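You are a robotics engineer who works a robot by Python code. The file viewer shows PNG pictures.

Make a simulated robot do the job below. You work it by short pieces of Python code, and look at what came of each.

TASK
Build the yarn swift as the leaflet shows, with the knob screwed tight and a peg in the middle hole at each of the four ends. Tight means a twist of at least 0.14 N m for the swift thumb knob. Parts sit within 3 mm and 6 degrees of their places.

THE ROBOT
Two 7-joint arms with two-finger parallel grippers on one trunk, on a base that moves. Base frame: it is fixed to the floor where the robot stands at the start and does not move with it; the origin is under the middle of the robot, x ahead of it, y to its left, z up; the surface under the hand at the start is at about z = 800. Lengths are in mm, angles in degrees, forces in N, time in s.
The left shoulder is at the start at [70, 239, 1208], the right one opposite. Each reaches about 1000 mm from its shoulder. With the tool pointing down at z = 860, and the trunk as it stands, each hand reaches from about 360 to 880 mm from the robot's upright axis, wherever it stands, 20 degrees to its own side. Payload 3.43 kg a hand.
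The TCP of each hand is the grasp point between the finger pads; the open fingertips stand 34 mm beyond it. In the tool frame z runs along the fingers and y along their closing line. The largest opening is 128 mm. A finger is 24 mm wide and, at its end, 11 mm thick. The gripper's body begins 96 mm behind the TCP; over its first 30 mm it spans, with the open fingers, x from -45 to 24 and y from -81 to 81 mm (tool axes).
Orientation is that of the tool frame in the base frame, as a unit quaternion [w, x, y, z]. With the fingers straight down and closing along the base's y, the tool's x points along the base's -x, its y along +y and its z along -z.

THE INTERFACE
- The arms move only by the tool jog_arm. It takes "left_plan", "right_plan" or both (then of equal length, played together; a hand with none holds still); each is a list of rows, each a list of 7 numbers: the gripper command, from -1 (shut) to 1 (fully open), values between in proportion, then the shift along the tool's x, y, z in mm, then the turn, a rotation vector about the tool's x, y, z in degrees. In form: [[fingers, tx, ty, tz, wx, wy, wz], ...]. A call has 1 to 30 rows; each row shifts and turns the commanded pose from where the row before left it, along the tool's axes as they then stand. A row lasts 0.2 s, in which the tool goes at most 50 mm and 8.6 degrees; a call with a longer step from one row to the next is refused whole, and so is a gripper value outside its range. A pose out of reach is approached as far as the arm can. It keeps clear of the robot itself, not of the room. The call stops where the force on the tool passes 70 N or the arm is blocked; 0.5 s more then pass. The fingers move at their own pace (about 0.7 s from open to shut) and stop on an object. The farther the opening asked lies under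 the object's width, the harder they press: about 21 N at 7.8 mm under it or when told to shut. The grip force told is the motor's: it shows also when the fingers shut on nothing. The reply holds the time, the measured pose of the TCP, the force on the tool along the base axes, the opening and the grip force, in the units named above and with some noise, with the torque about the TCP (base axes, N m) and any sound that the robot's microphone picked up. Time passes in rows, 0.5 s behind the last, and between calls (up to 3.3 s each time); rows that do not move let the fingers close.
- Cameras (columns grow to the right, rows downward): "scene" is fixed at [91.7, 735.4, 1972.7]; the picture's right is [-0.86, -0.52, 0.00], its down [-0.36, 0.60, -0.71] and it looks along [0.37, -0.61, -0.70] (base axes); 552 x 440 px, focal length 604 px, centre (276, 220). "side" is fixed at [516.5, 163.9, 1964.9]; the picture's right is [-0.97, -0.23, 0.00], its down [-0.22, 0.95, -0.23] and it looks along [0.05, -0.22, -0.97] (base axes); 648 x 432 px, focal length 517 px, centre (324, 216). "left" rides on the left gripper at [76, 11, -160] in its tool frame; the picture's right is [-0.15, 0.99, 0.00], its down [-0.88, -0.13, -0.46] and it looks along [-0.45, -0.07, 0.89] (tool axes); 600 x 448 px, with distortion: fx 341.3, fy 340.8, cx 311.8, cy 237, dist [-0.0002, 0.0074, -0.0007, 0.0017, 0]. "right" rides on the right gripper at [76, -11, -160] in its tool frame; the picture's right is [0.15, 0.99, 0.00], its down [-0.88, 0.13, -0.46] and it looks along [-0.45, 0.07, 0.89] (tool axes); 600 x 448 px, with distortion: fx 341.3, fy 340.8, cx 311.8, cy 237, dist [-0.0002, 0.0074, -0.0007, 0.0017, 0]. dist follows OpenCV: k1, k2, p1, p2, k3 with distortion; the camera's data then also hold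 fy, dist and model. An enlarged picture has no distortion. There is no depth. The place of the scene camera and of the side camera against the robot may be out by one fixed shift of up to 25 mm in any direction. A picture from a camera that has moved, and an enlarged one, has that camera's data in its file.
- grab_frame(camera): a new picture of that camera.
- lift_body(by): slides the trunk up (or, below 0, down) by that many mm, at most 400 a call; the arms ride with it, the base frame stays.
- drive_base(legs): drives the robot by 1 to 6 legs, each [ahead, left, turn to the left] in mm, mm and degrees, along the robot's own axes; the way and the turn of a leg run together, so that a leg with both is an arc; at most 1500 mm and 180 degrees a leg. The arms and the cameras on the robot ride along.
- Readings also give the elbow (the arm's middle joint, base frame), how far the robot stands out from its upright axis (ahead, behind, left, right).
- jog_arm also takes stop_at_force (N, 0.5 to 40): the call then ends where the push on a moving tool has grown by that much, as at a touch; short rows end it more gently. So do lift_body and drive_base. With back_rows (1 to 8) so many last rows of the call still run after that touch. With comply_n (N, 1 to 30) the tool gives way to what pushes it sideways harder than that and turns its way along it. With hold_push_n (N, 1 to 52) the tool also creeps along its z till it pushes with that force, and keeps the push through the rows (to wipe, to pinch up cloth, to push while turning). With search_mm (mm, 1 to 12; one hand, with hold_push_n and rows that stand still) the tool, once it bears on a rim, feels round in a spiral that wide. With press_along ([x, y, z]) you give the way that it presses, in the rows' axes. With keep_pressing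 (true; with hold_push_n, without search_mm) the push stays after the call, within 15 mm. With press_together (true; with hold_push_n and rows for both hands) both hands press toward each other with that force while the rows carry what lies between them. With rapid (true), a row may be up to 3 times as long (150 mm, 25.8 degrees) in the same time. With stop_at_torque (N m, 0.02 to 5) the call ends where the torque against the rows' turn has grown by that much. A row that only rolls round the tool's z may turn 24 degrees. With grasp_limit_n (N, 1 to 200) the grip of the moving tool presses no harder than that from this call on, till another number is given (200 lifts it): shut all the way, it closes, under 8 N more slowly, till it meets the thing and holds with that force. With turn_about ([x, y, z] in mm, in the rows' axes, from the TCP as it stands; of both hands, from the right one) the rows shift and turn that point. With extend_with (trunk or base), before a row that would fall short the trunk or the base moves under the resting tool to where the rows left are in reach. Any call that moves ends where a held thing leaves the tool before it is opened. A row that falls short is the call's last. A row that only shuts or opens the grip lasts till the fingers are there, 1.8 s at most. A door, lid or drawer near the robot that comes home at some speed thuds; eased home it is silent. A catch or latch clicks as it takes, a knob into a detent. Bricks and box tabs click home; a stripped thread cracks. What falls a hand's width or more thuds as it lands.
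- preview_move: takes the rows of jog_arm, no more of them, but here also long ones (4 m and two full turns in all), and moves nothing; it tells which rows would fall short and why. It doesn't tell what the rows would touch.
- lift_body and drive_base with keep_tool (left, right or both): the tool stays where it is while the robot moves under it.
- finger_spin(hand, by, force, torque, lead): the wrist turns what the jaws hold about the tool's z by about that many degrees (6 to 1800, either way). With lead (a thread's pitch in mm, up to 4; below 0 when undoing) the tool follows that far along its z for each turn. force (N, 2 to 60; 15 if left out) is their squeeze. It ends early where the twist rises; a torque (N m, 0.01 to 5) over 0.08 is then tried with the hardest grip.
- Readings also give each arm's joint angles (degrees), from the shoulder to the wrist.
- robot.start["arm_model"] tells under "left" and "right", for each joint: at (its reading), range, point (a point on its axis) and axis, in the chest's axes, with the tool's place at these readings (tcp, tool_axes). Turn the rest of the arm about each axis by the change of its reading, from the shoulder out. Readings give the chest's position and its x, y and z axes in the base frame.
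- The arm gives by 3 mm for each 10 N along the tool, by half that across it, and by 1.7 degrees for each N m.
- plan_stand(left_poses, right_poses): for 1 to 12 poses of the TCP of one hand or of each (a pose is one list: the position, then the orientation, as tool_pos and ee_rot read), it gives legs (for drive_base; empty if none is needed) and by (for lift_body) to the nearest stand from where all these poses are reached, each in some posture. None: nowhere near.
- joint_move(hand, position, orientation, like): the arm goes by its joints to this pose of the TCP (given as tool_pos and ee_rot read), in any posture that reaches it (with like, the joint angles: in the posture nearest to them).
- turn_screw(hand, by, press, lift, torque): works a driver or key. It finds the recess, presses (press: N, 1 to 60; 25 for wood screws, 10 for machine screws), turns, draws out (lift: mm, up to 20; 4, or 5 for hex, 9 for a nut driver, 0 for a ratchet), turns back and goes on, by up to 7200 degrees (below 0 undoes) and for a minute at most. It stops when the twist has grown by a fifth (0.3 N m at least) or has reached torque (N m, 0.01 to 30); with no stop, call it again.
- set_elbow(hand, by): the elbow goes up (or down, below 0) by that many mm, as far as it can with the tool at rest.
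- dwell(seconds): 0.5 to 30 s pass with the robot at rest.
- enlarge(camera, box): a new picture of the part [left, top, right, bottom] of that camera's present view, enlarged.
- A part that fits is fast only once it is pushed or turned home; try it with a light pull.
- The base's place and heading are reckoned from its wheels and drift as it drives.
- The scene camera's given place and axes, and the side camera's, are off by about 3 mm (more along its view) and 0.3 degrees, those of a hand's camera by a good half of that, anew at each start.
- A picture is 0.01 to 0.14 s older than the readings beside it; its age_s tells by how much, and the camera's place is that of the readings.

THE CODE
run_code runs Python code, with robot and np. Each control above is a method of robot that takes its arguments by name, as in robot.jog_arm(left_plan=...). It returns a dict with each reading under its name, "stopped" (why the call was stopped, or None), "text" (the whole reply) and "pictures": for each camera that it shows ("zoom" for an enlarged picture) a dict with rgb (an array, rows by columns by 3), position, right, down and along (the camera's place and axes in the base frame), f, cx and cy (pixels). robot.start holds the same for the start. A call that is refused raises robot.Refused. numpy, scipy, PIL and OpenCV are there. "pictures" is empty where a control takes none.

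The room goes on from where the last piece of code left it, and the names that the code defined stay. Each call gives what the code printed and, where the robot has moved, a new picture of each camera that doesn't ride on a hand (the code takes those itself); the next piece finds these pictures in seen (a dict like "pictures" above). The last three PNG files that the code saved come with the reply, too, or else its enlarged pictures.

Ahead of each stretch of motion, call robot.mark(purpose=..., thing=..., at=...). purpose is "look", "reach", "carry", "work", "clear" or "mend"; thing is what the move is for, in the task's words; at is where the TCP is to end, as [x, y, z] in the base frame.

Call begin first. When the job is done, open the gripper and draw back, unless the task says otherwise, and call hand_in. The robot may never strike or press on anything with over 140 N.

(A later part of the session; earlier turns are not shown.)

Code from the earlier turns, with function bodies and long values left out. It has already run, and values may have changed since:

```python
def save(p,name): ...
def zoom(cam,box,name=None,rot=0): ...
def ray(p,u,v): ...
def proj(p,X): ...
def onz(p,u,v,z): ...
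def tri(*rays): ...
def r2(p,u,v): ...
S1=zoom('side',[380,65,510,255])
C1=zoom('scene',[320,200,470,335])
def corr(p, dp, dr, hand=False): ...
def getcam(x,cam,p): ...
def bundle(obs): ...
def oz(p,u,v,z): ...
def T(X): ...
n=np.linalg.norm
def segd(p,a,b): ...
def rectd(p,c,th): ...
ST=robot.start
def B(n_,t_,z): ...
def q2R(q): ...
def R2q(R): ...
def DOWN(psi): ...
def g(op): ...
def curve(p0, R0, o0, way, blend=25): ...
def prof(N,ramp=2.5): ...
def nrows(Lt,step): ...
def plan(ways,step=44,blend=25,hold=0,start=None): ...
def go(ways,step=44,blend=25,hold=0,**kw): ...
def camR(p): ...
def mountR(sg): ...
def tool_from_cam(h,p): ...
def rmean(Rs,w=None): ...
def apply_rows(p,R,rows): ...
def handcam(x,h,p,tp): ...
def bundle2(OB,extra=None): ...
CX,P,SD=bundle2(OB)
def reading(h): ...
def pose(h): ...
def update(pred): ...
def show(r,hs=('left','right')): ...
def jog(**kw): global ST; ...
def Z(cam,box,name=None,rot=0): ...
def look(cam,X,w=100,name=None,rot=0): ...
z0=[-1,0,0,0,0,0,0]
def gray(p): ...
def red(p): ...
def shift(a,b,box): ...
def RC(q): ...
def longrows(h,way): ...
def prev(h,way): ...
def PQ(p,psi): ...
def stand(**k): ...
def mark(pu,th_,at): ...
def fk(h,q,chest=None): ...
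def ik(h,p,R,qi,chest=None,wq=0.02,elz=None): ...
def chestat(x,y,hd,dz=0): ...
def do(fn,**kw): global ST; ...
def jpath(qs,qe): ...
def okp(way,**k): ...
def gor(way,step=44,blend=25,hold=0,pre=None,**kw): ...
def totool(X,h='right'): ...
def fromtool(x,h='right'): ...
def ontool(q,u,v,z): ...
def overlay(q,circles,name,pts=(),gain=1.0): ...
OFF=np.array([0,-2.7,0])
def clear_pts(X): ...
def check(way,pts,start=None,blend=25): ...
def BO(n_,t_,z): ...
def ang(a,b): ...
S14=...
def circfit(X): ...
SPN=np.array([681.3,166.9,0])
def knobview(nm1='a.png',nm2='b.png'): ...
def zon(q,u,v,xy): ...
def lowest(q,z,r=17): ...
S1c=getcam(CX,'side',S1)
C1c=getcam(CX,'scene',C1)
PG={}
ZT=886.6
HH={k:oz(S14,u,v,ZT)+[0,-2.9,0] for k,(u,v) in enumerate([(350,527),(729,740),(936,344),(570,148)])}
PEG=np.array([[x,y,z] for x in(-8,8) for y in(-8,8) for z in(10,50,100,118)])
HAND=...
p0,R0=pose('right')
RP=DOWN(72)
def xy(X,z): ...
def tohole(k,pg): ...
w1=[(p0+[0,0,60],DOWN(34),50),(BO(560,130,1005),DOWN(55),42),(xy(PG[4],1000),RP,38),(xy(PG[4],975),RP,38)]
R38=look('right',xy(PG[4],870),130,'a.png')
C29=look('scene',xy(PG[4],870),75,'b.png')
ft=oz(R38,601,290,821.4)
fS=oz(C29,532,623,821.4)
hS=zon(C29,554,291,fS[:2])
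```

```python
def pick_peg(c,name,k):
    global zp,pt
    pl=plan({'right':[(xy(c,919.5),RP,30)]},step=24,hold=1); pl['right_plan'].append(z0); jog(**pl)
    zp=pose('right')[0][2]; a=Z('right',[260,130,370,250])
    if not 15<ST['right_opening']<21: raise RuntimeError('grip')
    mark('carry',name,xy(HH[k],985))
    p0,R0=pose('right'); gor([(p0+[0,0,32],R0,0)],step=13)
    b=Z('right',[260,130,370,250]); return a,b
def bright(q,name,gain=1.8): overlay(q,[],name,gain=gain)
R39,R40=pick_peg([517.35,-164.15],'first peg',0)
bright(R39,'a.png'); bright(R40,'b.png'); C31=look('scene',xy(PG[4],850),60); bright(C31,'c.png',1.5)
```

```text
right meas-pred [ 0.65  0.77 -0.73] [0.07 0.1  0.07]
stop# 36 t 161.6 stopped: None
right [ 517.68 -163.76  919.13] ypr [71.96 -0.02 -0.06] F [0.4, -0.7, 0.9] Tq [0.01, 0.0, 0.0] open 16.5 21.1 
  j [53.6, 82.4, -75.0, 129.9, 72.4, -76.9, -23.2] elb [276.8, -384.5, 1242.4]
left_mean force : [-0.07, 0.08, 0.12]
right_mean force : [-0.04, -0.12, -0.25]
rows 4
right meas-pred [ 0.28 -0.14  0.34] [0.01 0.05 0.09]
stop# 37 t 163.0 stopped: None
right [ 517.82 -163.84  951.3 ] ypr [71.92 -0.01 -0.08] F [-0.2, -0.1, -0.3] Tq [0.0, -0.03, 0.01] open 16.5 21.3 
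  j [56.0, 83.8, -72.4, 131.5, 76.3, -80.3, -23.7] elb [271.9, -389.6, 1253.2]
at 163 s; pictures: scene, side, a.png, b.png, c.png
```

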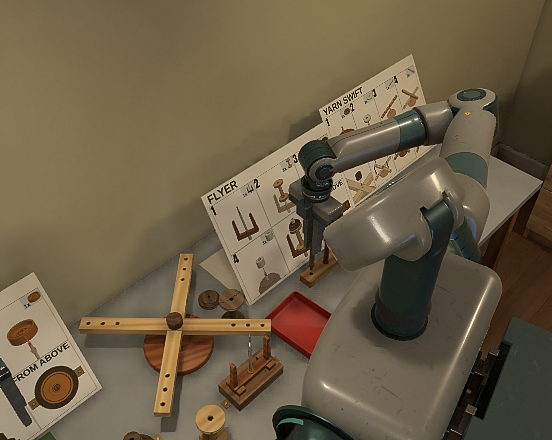

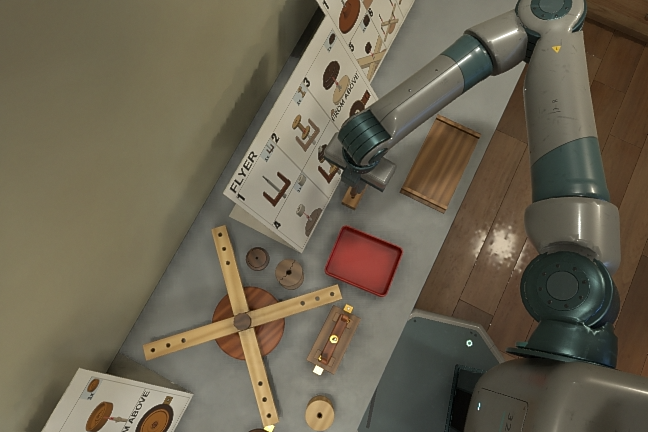

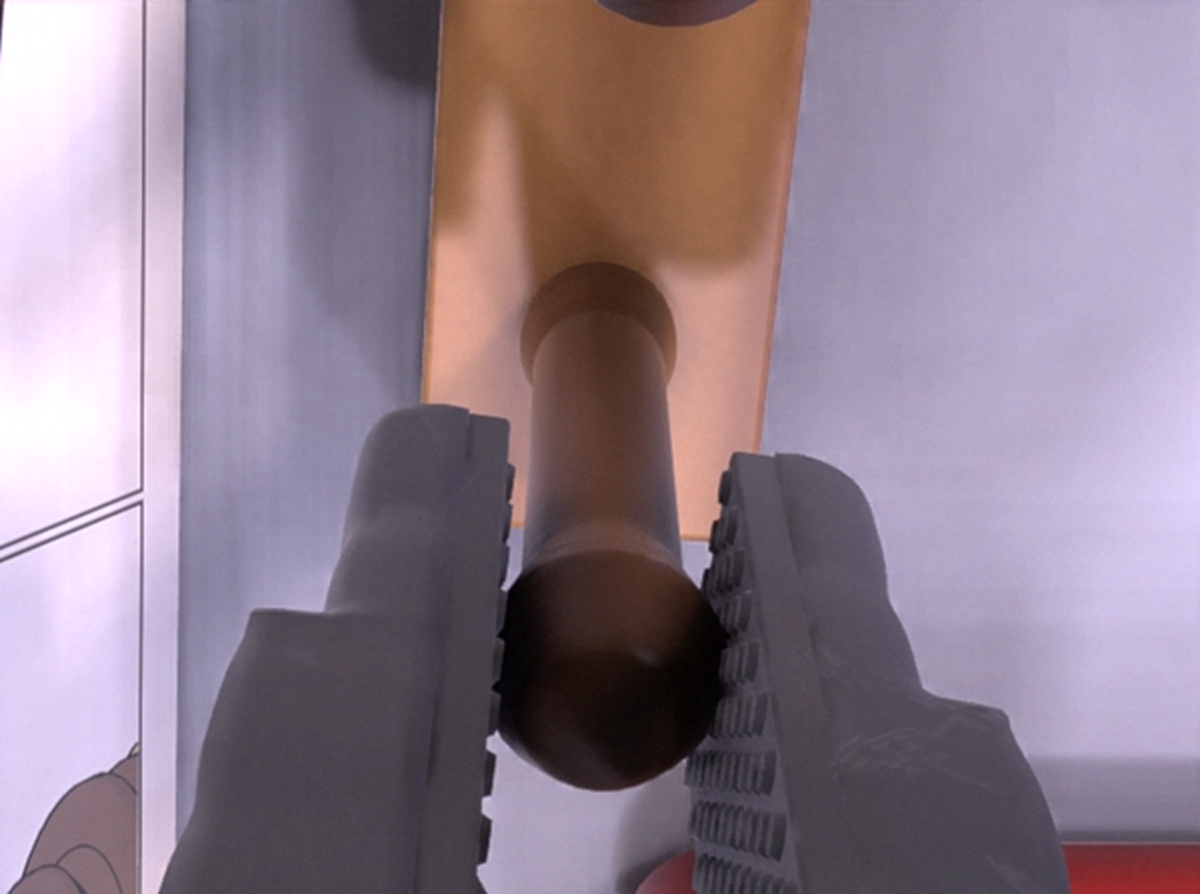

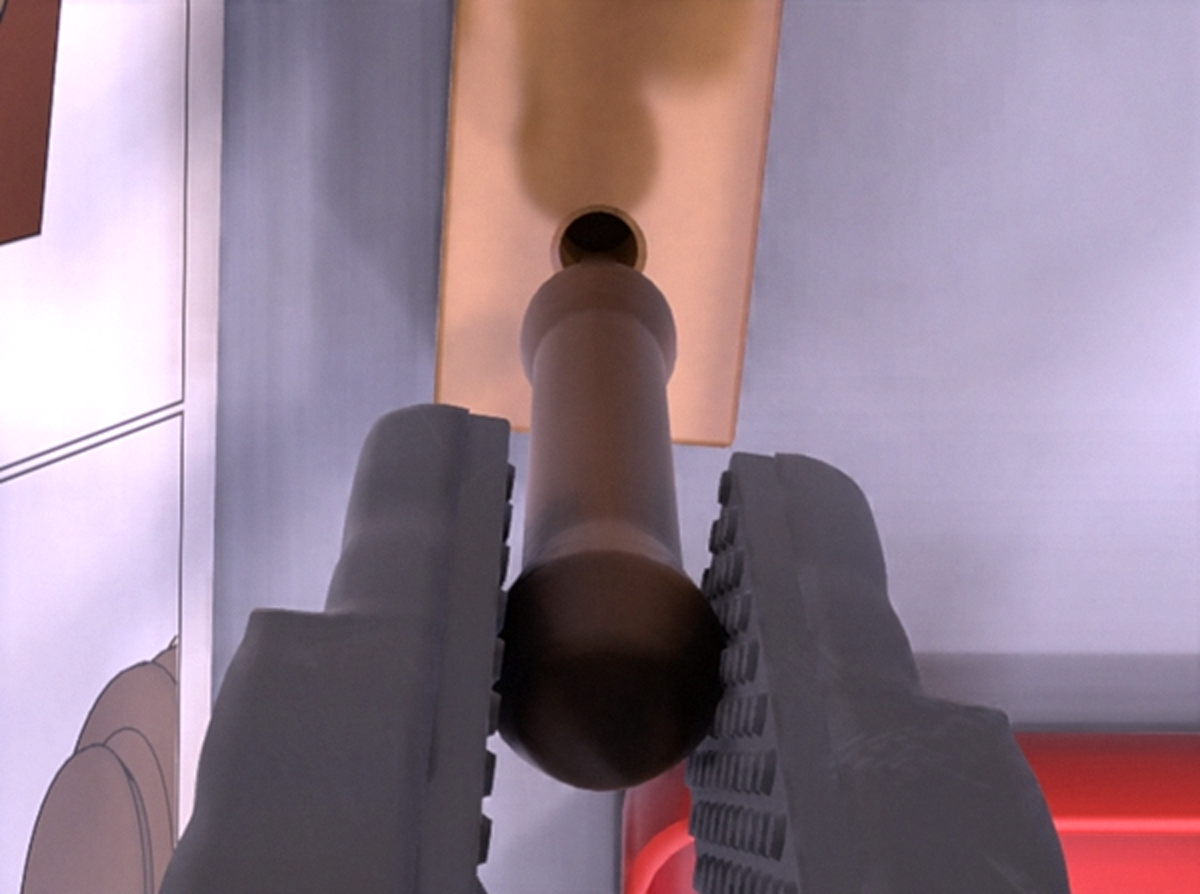

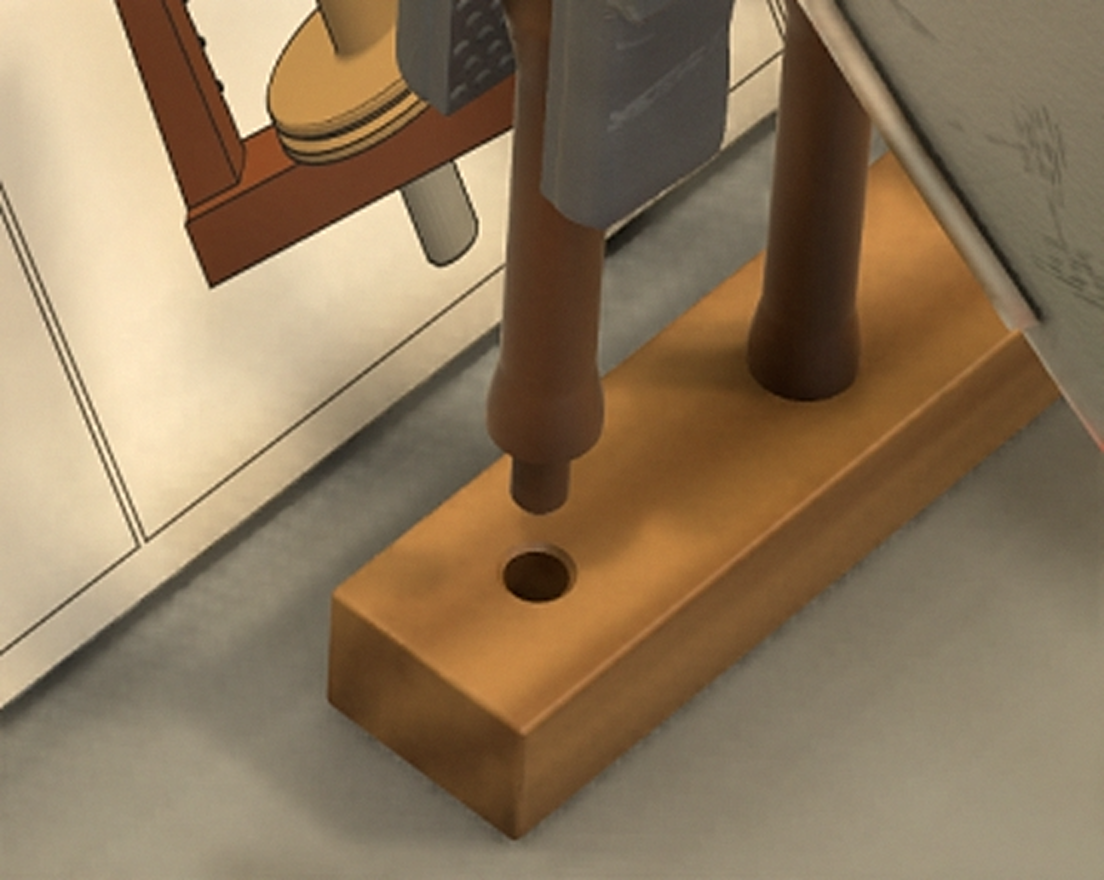

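```python
print('foot',ontool(R40,599,340,zp-821.4),'head',ontool(R40,611,668,zp-905.5),'rack hole',ontool(R40,599,251,951.3-821.4))
def carry_peg(k):
    p0,R0=pose('right'); zs=zp-821.4
    w=[(xy(p0,1000),RP,0),(BO(560,110,1052),RP,0),(xy(HH[k],1055),RP,0),(xy(HH[k],ZT+zs+32),RP,0)]
    gor(w,blend=35); return view_peg(k)
def view_peg(k):
    a=Z('right',[275,130,350,205]); overlay(a,[(HH[k],5.5),(fromtool([0,0,zp-821.4]),8)],'a.png',gain=1.4)
    b=look('scene',HH[k]-OFF+[0,0,15],55); overlay(b,[(HH[k]-[0,-2.9,0],5.5),(HH[k]-[0,-2.9,0]+[0,0,pose('right')[0][2]-zp+821.4-ZT],8)],'b.png',gain=1.4); return a,b
R41,C32=carry_peg(0)
```

```text
foot [ 0.18  0.4  97.73] head [ 0.56  0.74 13.63] rack hole [  1.01   0.47 129.9 ]
rows 17
right meas-pred [-1.46  0.9  -1.48] [0.15 0.17 0.08]
stop# 38 t 167.7 stopped: None
right [ 818.18  247.46 1015.22] ypr [71.94 -0.06 -0.16] F [0.0, 0.0, -0.1] Tq [-0.02, 0.01, 0.03] open 16.5 21.2 
  j [80.7, 13.0, -79.2, 75.5, 78.7, -96.1, -11.0] elb [621.9, -29.5, 1225.8]
at 168 s; pictures: scene, side, a.png, b.png
```

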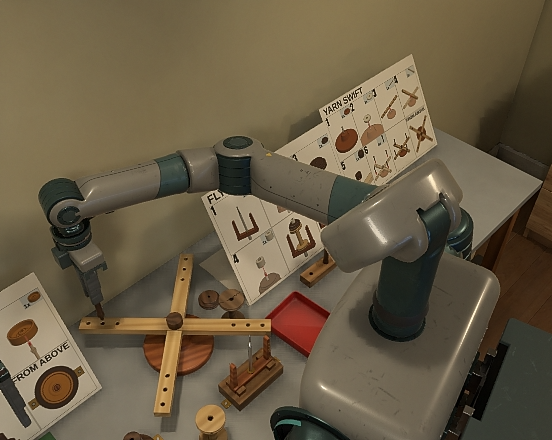

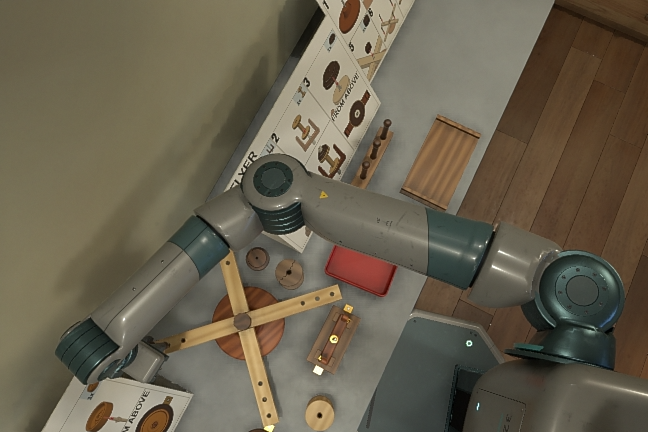

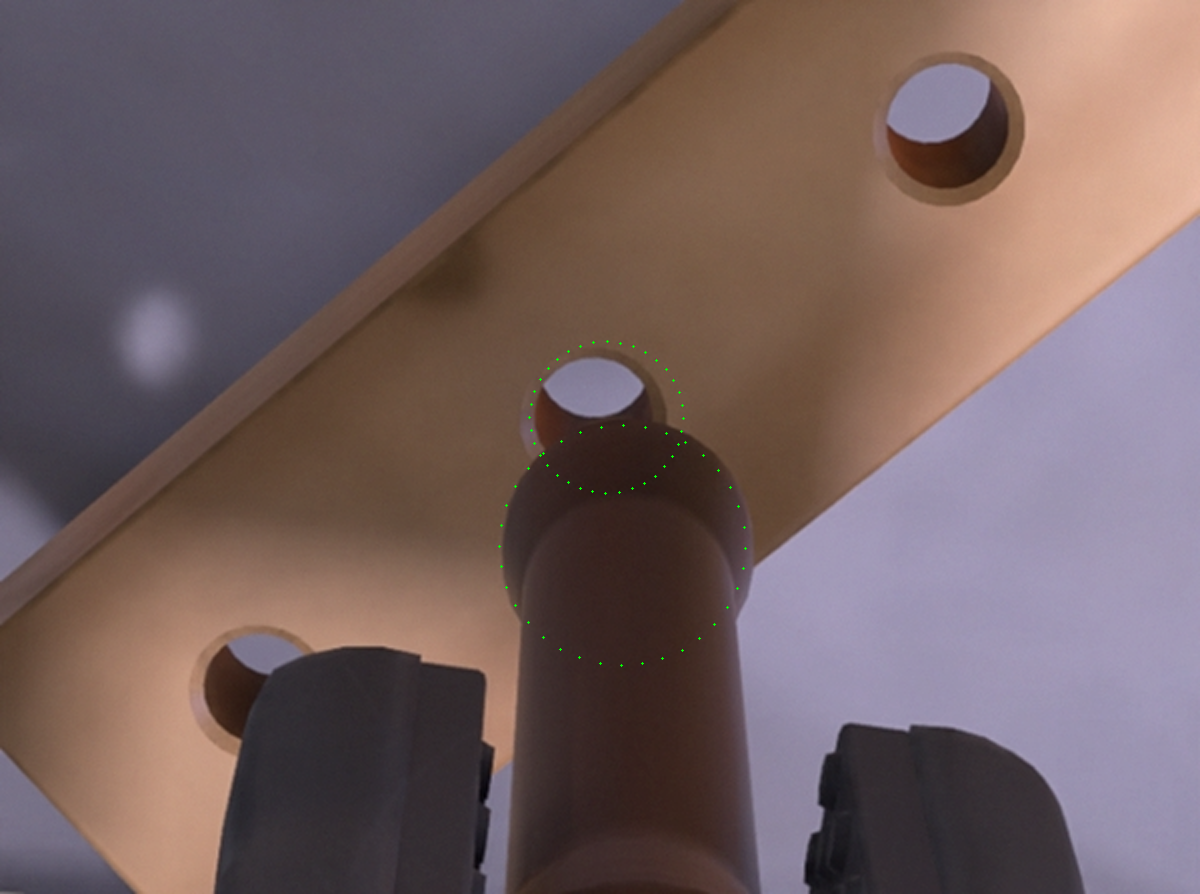

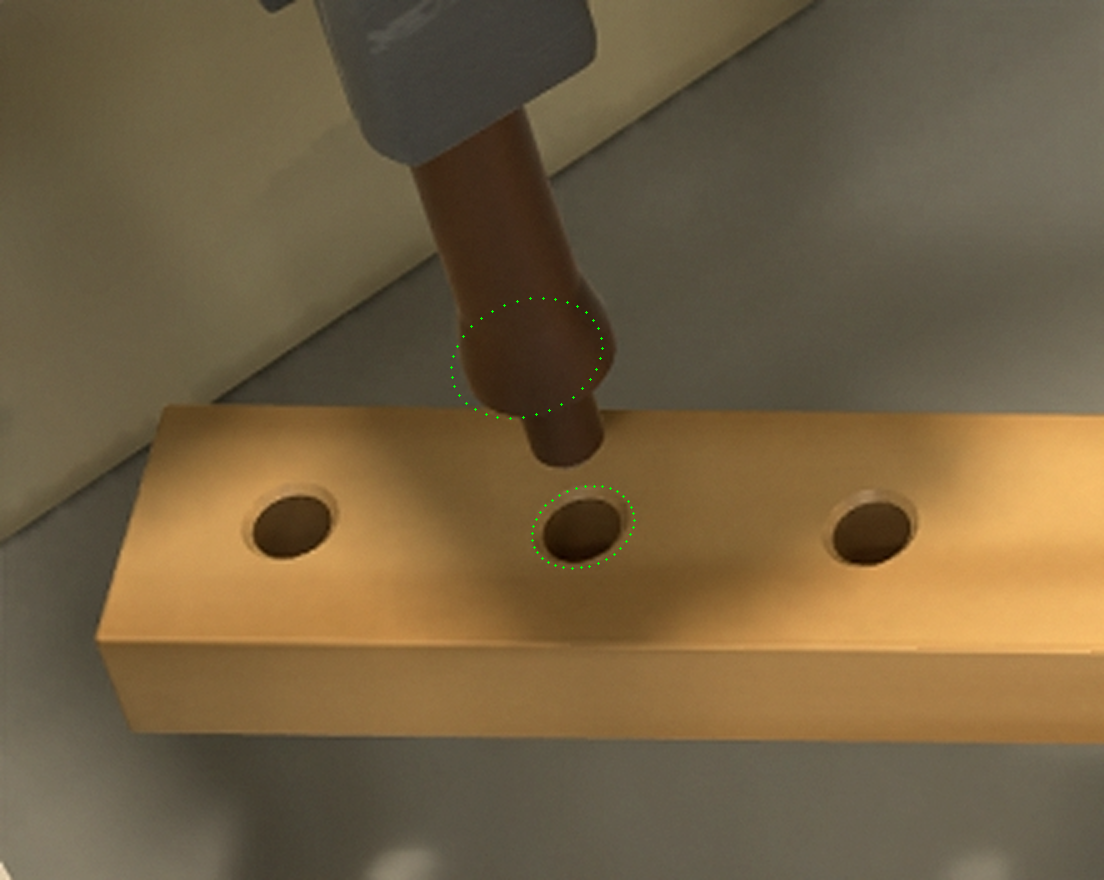

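```python
def pegcorr(a,hole,foot,b=None,sh=None,sf=None,zt=None):
    zt=zt or ZT
    h=oz(a,*hole,zt); f=fromtool(ontool(a,*foot,zp-821.4)); d=(h-f)[:2]; print('hand: need',d,'height',f[2]-zt,'foot in tool',totool(f))
    if b is not None:
        H_=oz(b,*sh,zt); F_=oz(b,*sf,f[2]); o,dd=r2(b,*sh); u=dd[:2]/n(dd[:2]); v=np.array([-u[1],u[0]])
        print('scene: need',(H_-F_)[:2],'across',(H_-F_)[:2]@v,'hand across',d@v,'v',v)
    return d
d=pegcorr(R41,(594,422),(628,546),C32,(582,526),(539,355))
```

```text
hand: need [ 2.3  -0.26] height 30.891880436969018 foot in tool [ 0.1   0.39 97.73]
scene: need [1.06 0.92] across 1.3482408699342843 hand across 1.0518217685340858 v [0.55 0.83]
at 168 s; pictures: none, as the robot has not moved
```

```python
def set_peg(k,d,extra=0.8,zt=None):
    p0,R0=pose('right'); t=p0[:2]+d; ze=(zt or ZT)+zp-821.4-extra
    gor([(np.r_[t,p0[2]-9],R0,0),(np.r_[t,ze],R0,0)],step=4.5,blend=0,hold=2,stop_at_force=3)
    a=Z('right',[275,130,350,205]); overlay(a,[(HH[k],5.5)],'a.png',gain=1.4)
    b=look('scene',HH[k]-OFF+[0,0,15],55); overlay(b,[(HH[k]-[0,-2.9,0]+s*(HH[k]-SPN)*[.2,.2,0],8 if s==0 else 5.5) for s in(-1,0,1)],'b.png',gain=1.4); return a,b
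R42,C33=set_peg(0,np.array([2.35,-0.1]))
```

```text
rows 12
right meas-pred [0.08 1.06 0.56] [-0.02  0.03  0.04]
stop# 39 t 170.3 stopped: None
right [820.57 247.89 983.81] ypr [71.92 -0.05 -0.17] F [-0.2, -0.4, -0.3] Tq [0.02, 0.01, 0.02] open 16.5 21.1 
  j [79.0, 12.7, -81.1, 74.1, 77.6, -93.1, -11.9] elb [618.9, -30.2, 1210.9]
left_mean force : [0.43, 0.37, 0.54]
right_mean force : [-0.24, 0.18, 0.07]
at 170 s; pictures: scene, side, a.png, b.png
```

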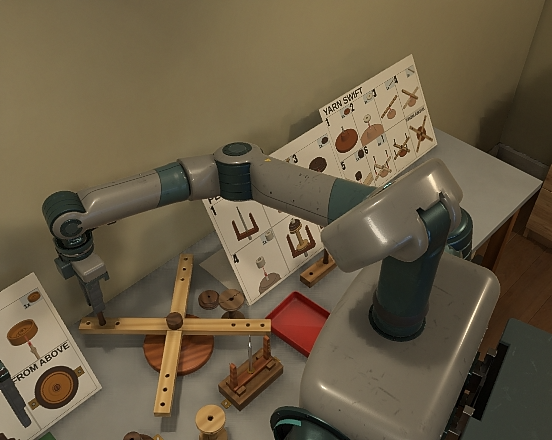

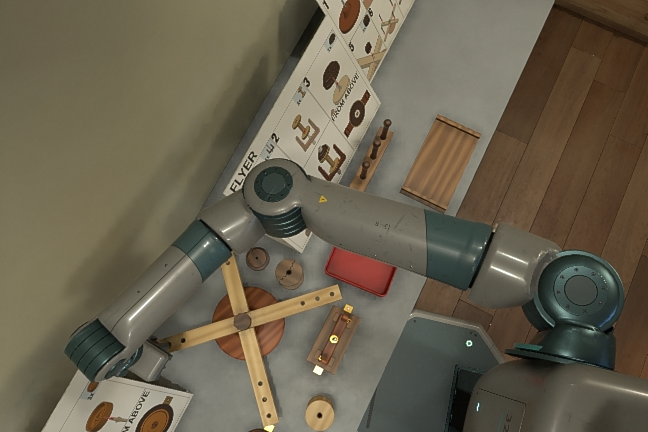

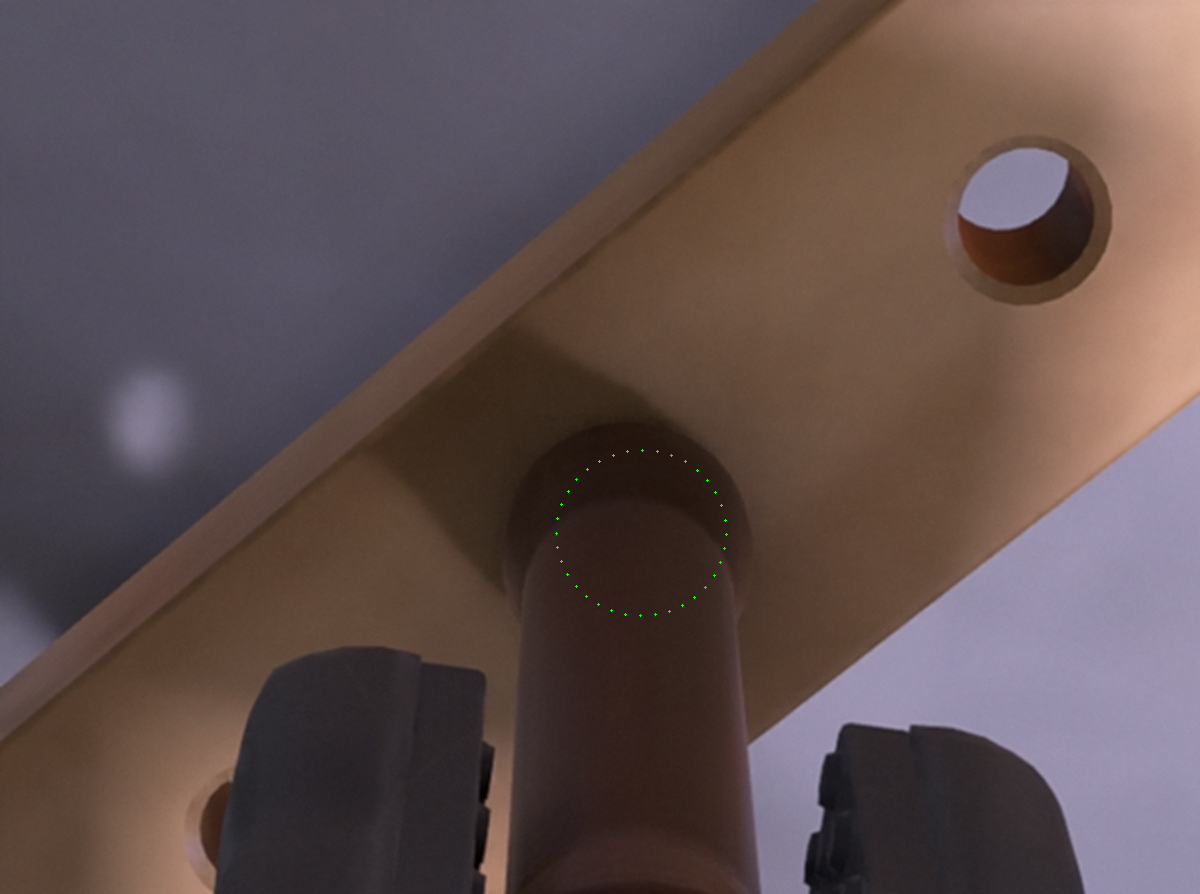

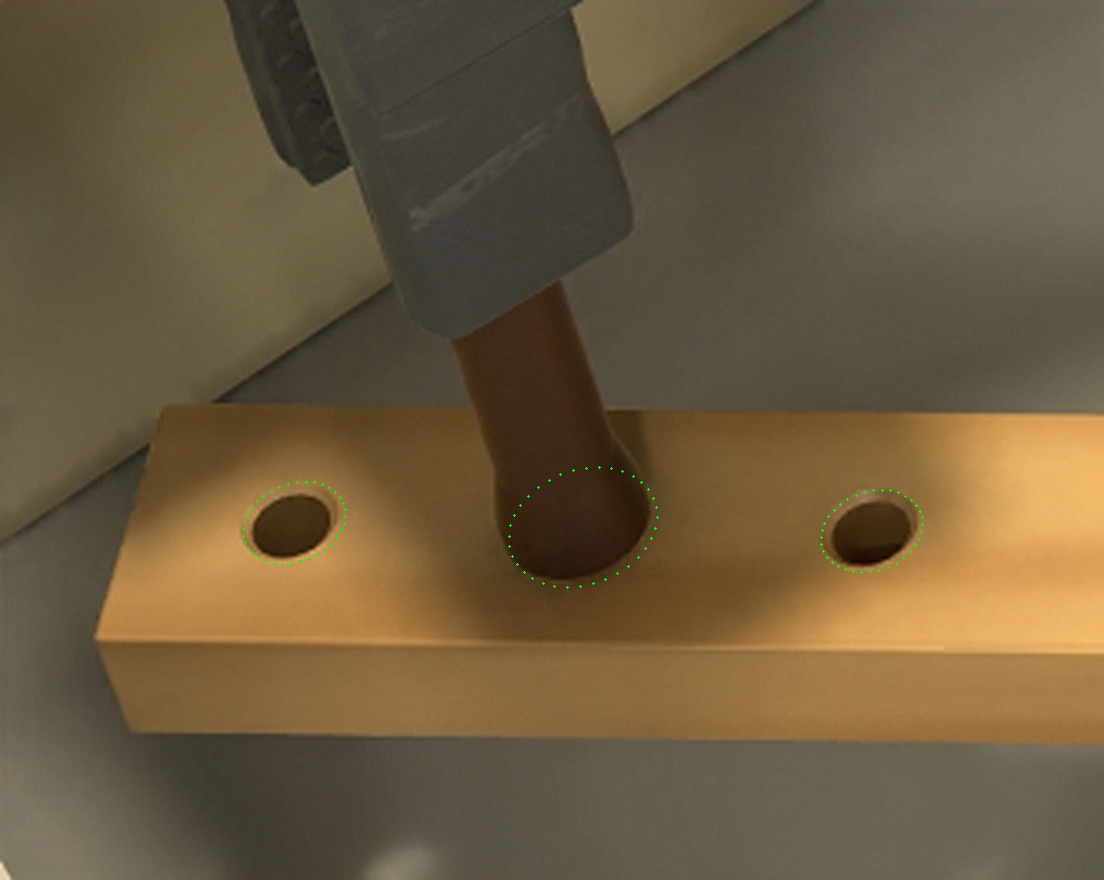

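```python
def next_peg(j,name,down=0):
    if down: jog(right_plan=[[-1,0,0,down,0,0,0],z0])
    p0,R0=pose('right'); mark('clear','peg',p0)
    jog(right_plan=[[g(36),0,0,0,0,0,0]])
    p0,R0=pose('right'); mark('reach',name,xy(PG[j],919.5))
    gor([(xy(p0,1055),RP,38),(BO(560,90,1045),RP,38),(xy(PG[j],1005),RP,38),(xy(PG[j],975),RP,38)],blend=30)
    a=look('right',xy(PG[j],870),130); overlay(a,[(xy(PG[j],821.4),8),(xy(PG[j],905.5),9.3)],'a.png',gain=1.6); return a
for j in(1,2,3): PG[j]=np.array([517.35,-164.15,905.5])-(4-j)*54.8*np.array([np.sin(np.radians(14.1)),np.cos(np.radians(14.1)),0])
R43=next_peg(3,'second peg',1.5)
def seat_view(k,name):
    b=look('scene',HH[k]-OFF+[0,0,40],75); overlay(b,[(HH[k]-[0,-2.9,0]+s*(HH[k]-SPN)*[.2,.2,0],8 if s==0 else 5.5) for s in(-1,0,1)]+[(HH[k]-[0,-2.9,0]+[0,0,84.1],9.3)],name,gain=1.4); return b
C34=seat_view(0,'b.png')
```

```text
right meas-pred [-0.08 -0.72  0.48] [0.01 0.01 0.  ]
stop# 40 t 170.8 stopped: None
right [820.53 247.53 982.55] ypr [71.92 -0.05 -0.17] F [0.8, 0.9, -0.2] Tq [0.0, 0.01, 0.02] open 16.5 20.4 
  j [78.9, 12.7, -81.2, 74.2, 77.5, -93.0, -11.8] elb [623.2, -29.0, 1207.8]
right meas-pred [ 0.34 -0.68  0.1 ] [-0.01  0.04 -0.  ]
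stop# 41 t 171.5 stopped: None
right [820.7  247.19 982.6 ] ypr [71.92 -0.04 -0.19] F [-0.1, -0.4, 0.2] Tq [-0.02, 0.01, 0.0] open 36.2 0.1 
  j [78.9, 12.7, -81.2, 74.0, 77.6, -93.1, -11.9] elb [623.2, -29.0, 1207.8]
left_mean force : [-0.21, -0.12, -0.16]
right_mean force : [0.11, 0.08, -0.06]
rows 18
right meas-pred [ 1.31  0.03 -2.  ] [-0.21 -0.16 -0.03]
stop# 42 t 176.4 stopped: None
right [ 504.98 -217.28  973.5 ] ypr [72.02  0.11  0.16] F [-0.9, -1.0, 0.4] Tq [0.0, -0.02, -0.01] open 36.2 0.0 
  j [63.4, 91.3, -77.8, 128.4, 81.6, -78.3, -34.1] elb [225.9, -391.8, 1284.7]
at 176 s; pictures: scene, side, a.png, b.png
```

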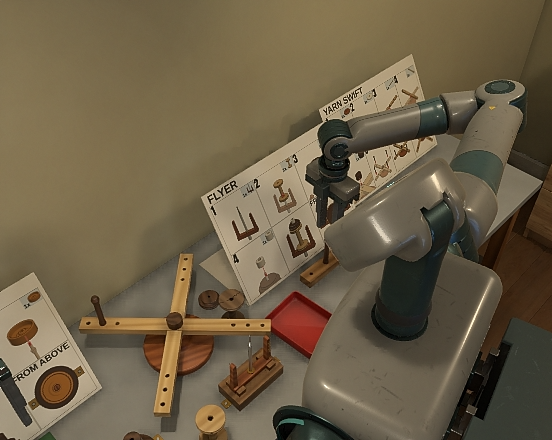

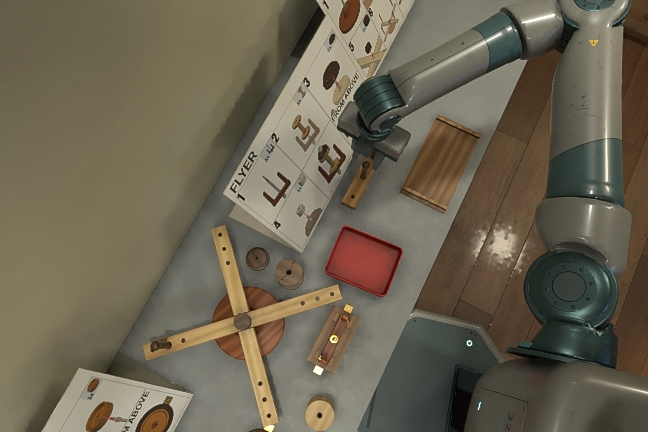

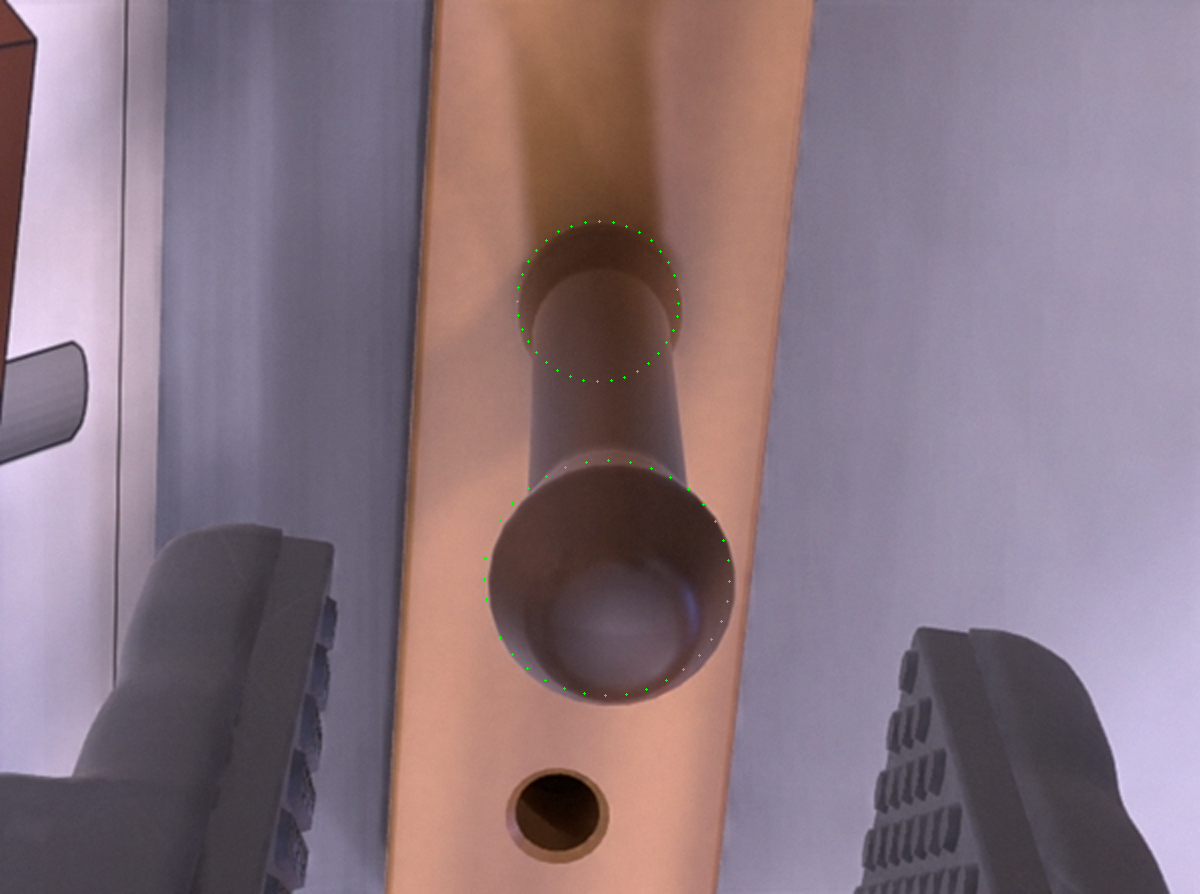

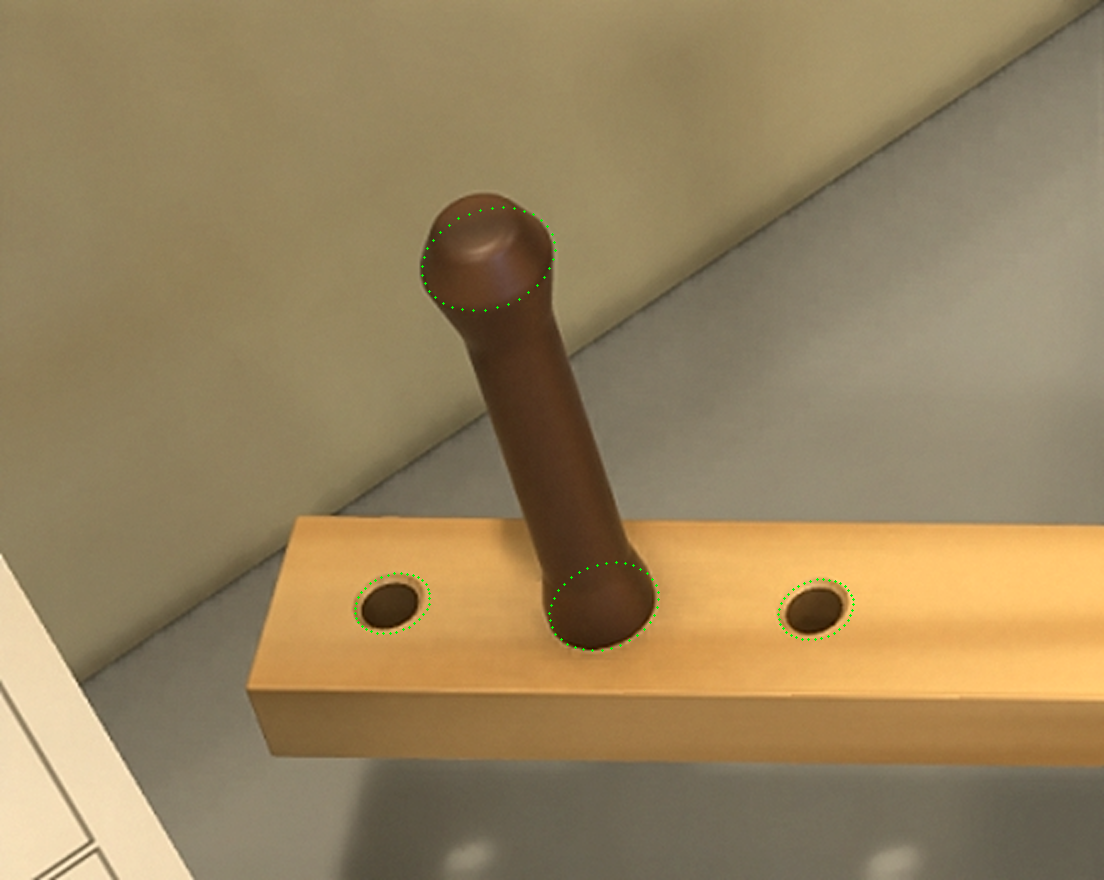

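```python
def fetch_peg(c,name,k):
    global zp
    pl=plan({'right':[(xy(c,919.5),RP,30)]},step=24,hold=1); pl['right_plan'].append(z0); jog(**pl)
    zp=pose('right')[0][2]
    if not 15<ST['right_opening']<21: raise RuntimeError('grip')
    mark('carry',name,xy(HH[k],983)); return carry_peg(k)
c=oz(R43,612,584,905.5); print(c,oz(R43,600,302,821.4))
R44,C35=fetch_peg(c,'second peg',1)
```

```text
[ 503.65 -216.9   905.5 ] [ 503.77 -217.25  821.4 ]
right meas-pred [0.43 0.14 0.17] [-0.02  0.22 -0.09]
stop# 43 t 178.1 stopped: None
right [ 503.86 -216.83  919.59] ypr [72.05  0.04 -0.1 ] F [0.6, 0.0, 0.2] Tq [0.01, 0.0, 0.02] open 16.2 21.1 
  j [58.2, 89.0, -81.4, 126.4, 75.1, -71.9, -32.5] elb [238.2, -395.5, 1268.8]
left_mean force : [0.2, 0.13, -0.01]
right_mean force : [0.05, -0.14, 0.14]
rows 18
right meas-pred [-1.37  0.89  0.14] [-0.13 -0.11 -0.15]
stop# 44 t 183.0 stopped: None
right [ 599.47  304.85 1016.89] ypr [72.11  0.07  0.11] F [0.3, 0.5, 0.0] Tq [0.01, 0.01, 0.0] open 16.2 20.6 
  j [80.9, 13.3, -84.7, 114.2, 83.0, -96.3, 27.8] elb [620.8, -34.3, 1225.9]
at 183 s; pictures: scene, side, a.png, b.png
```

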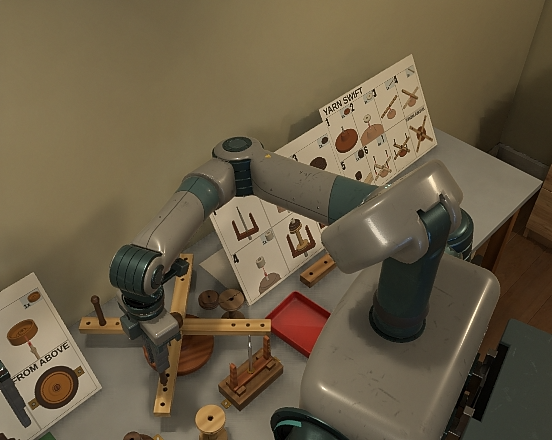

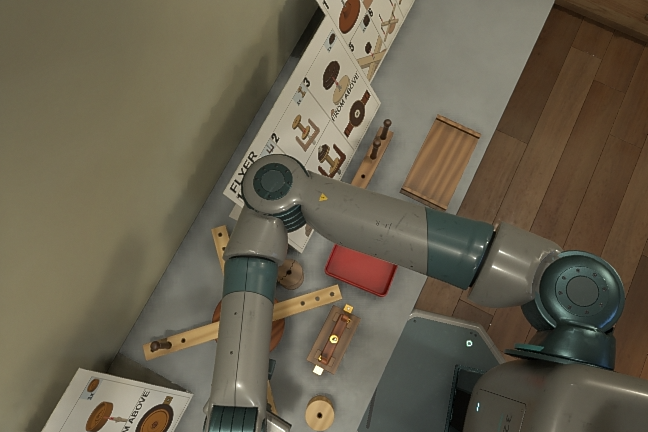

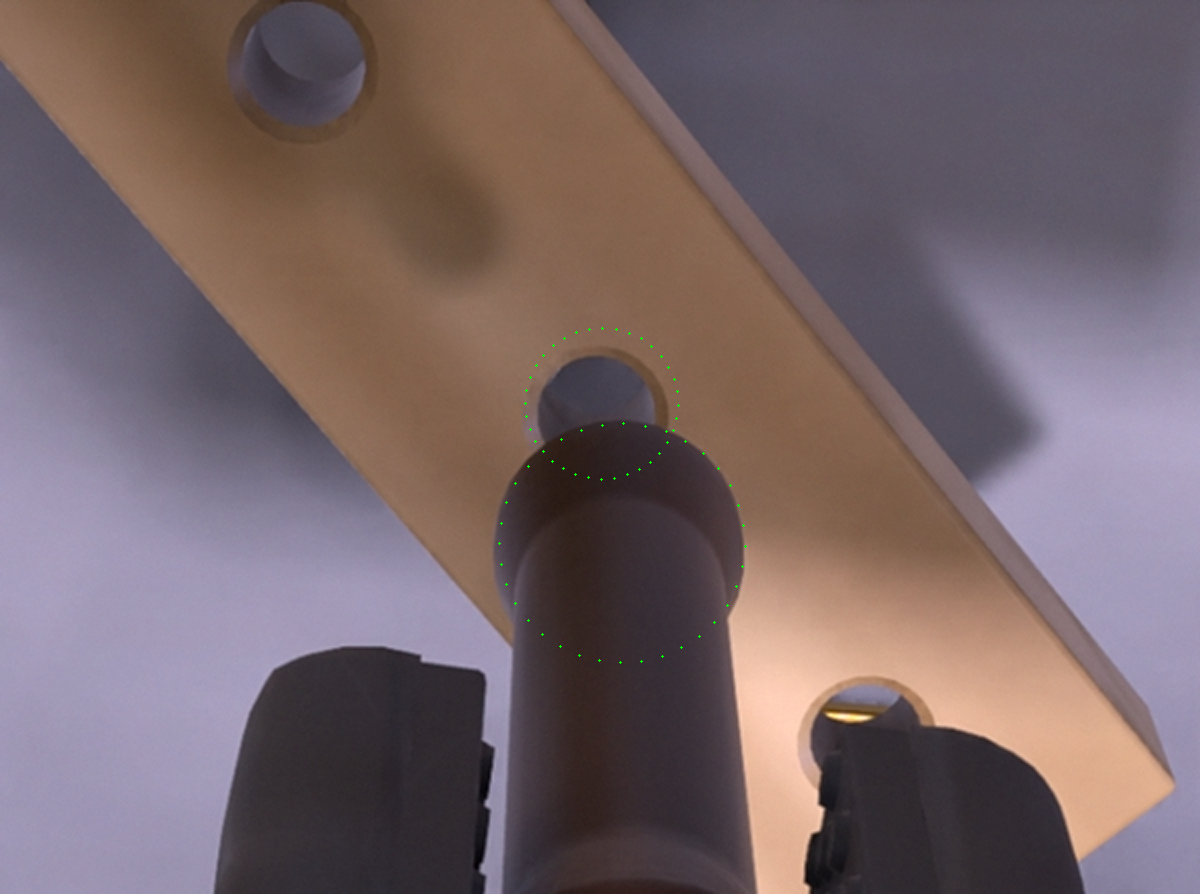

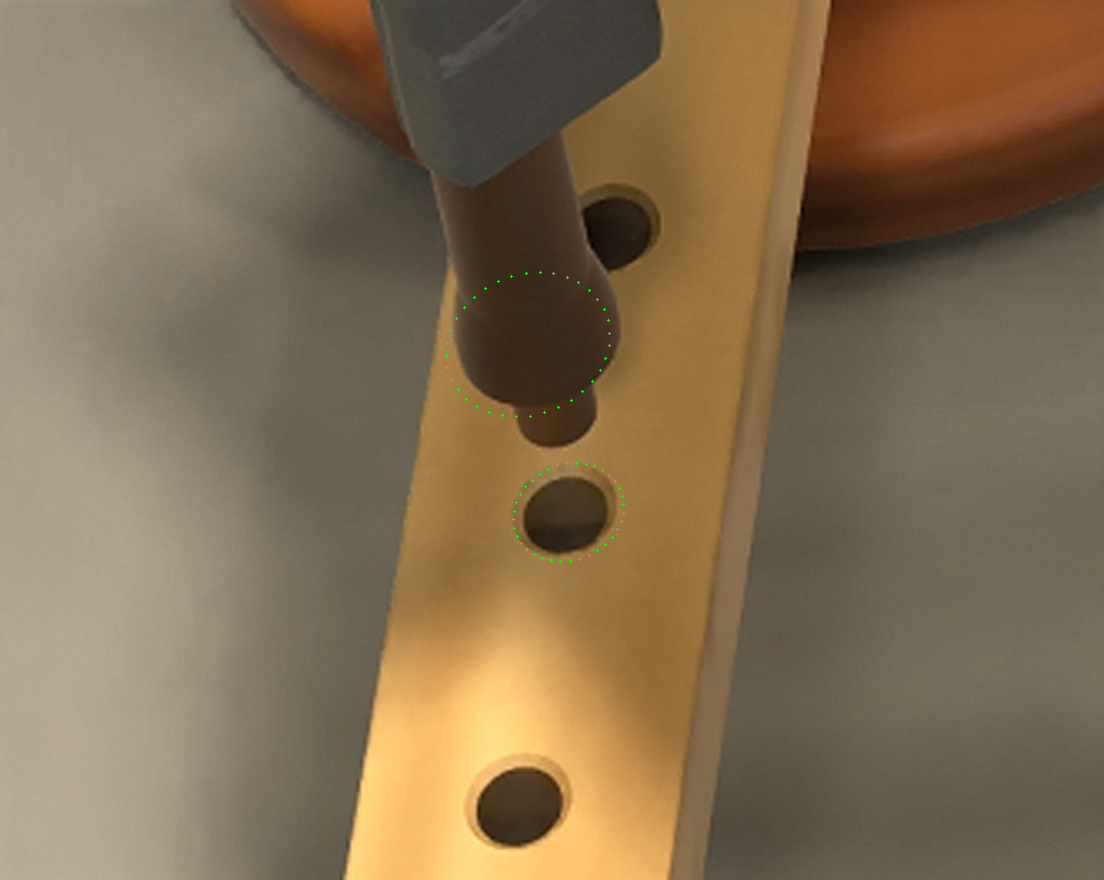

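```python
d=pegcorr(R44,(596,421),(619,545),C35,(566,511),(537,334),zt=885.8)
if n(d)<3: R45,C36=set_peg(1,d,extra=1.6)
```

```text
hand: need [1.59 0.53] height 32.9039229256955 foot in tool [-0.06 -0.18 98.19]
scene: need [0.72 1.08] across 1.2885127194913752 hand across 1.428563337374613 v [0.64 0.77]
rows 12
right meas-pred [-0.47 -0.21  0.82] [ 0.01  0.02 -0.07]
stop# 45 t 185.5 stopped: None
right [600.83 305.28 983.6 ] ypr [72.15  0.07  0.1 ] F [-0.2, -0.4, 0.1] Tq [0.01, 0.02, -0.02] open 16.2 21.3 
  j [78.1, 13.5, -87.0, 113.4, 79.3, -94.6, 26.9] elb [618.6, -34.6, 1200.7]
left_mean force : [-0.03, 0.06, -0.39]
right_mean force : [-0.17, -0.14, 0.16]
at 186 s; pictures: scene, side, a.png, b.png
```

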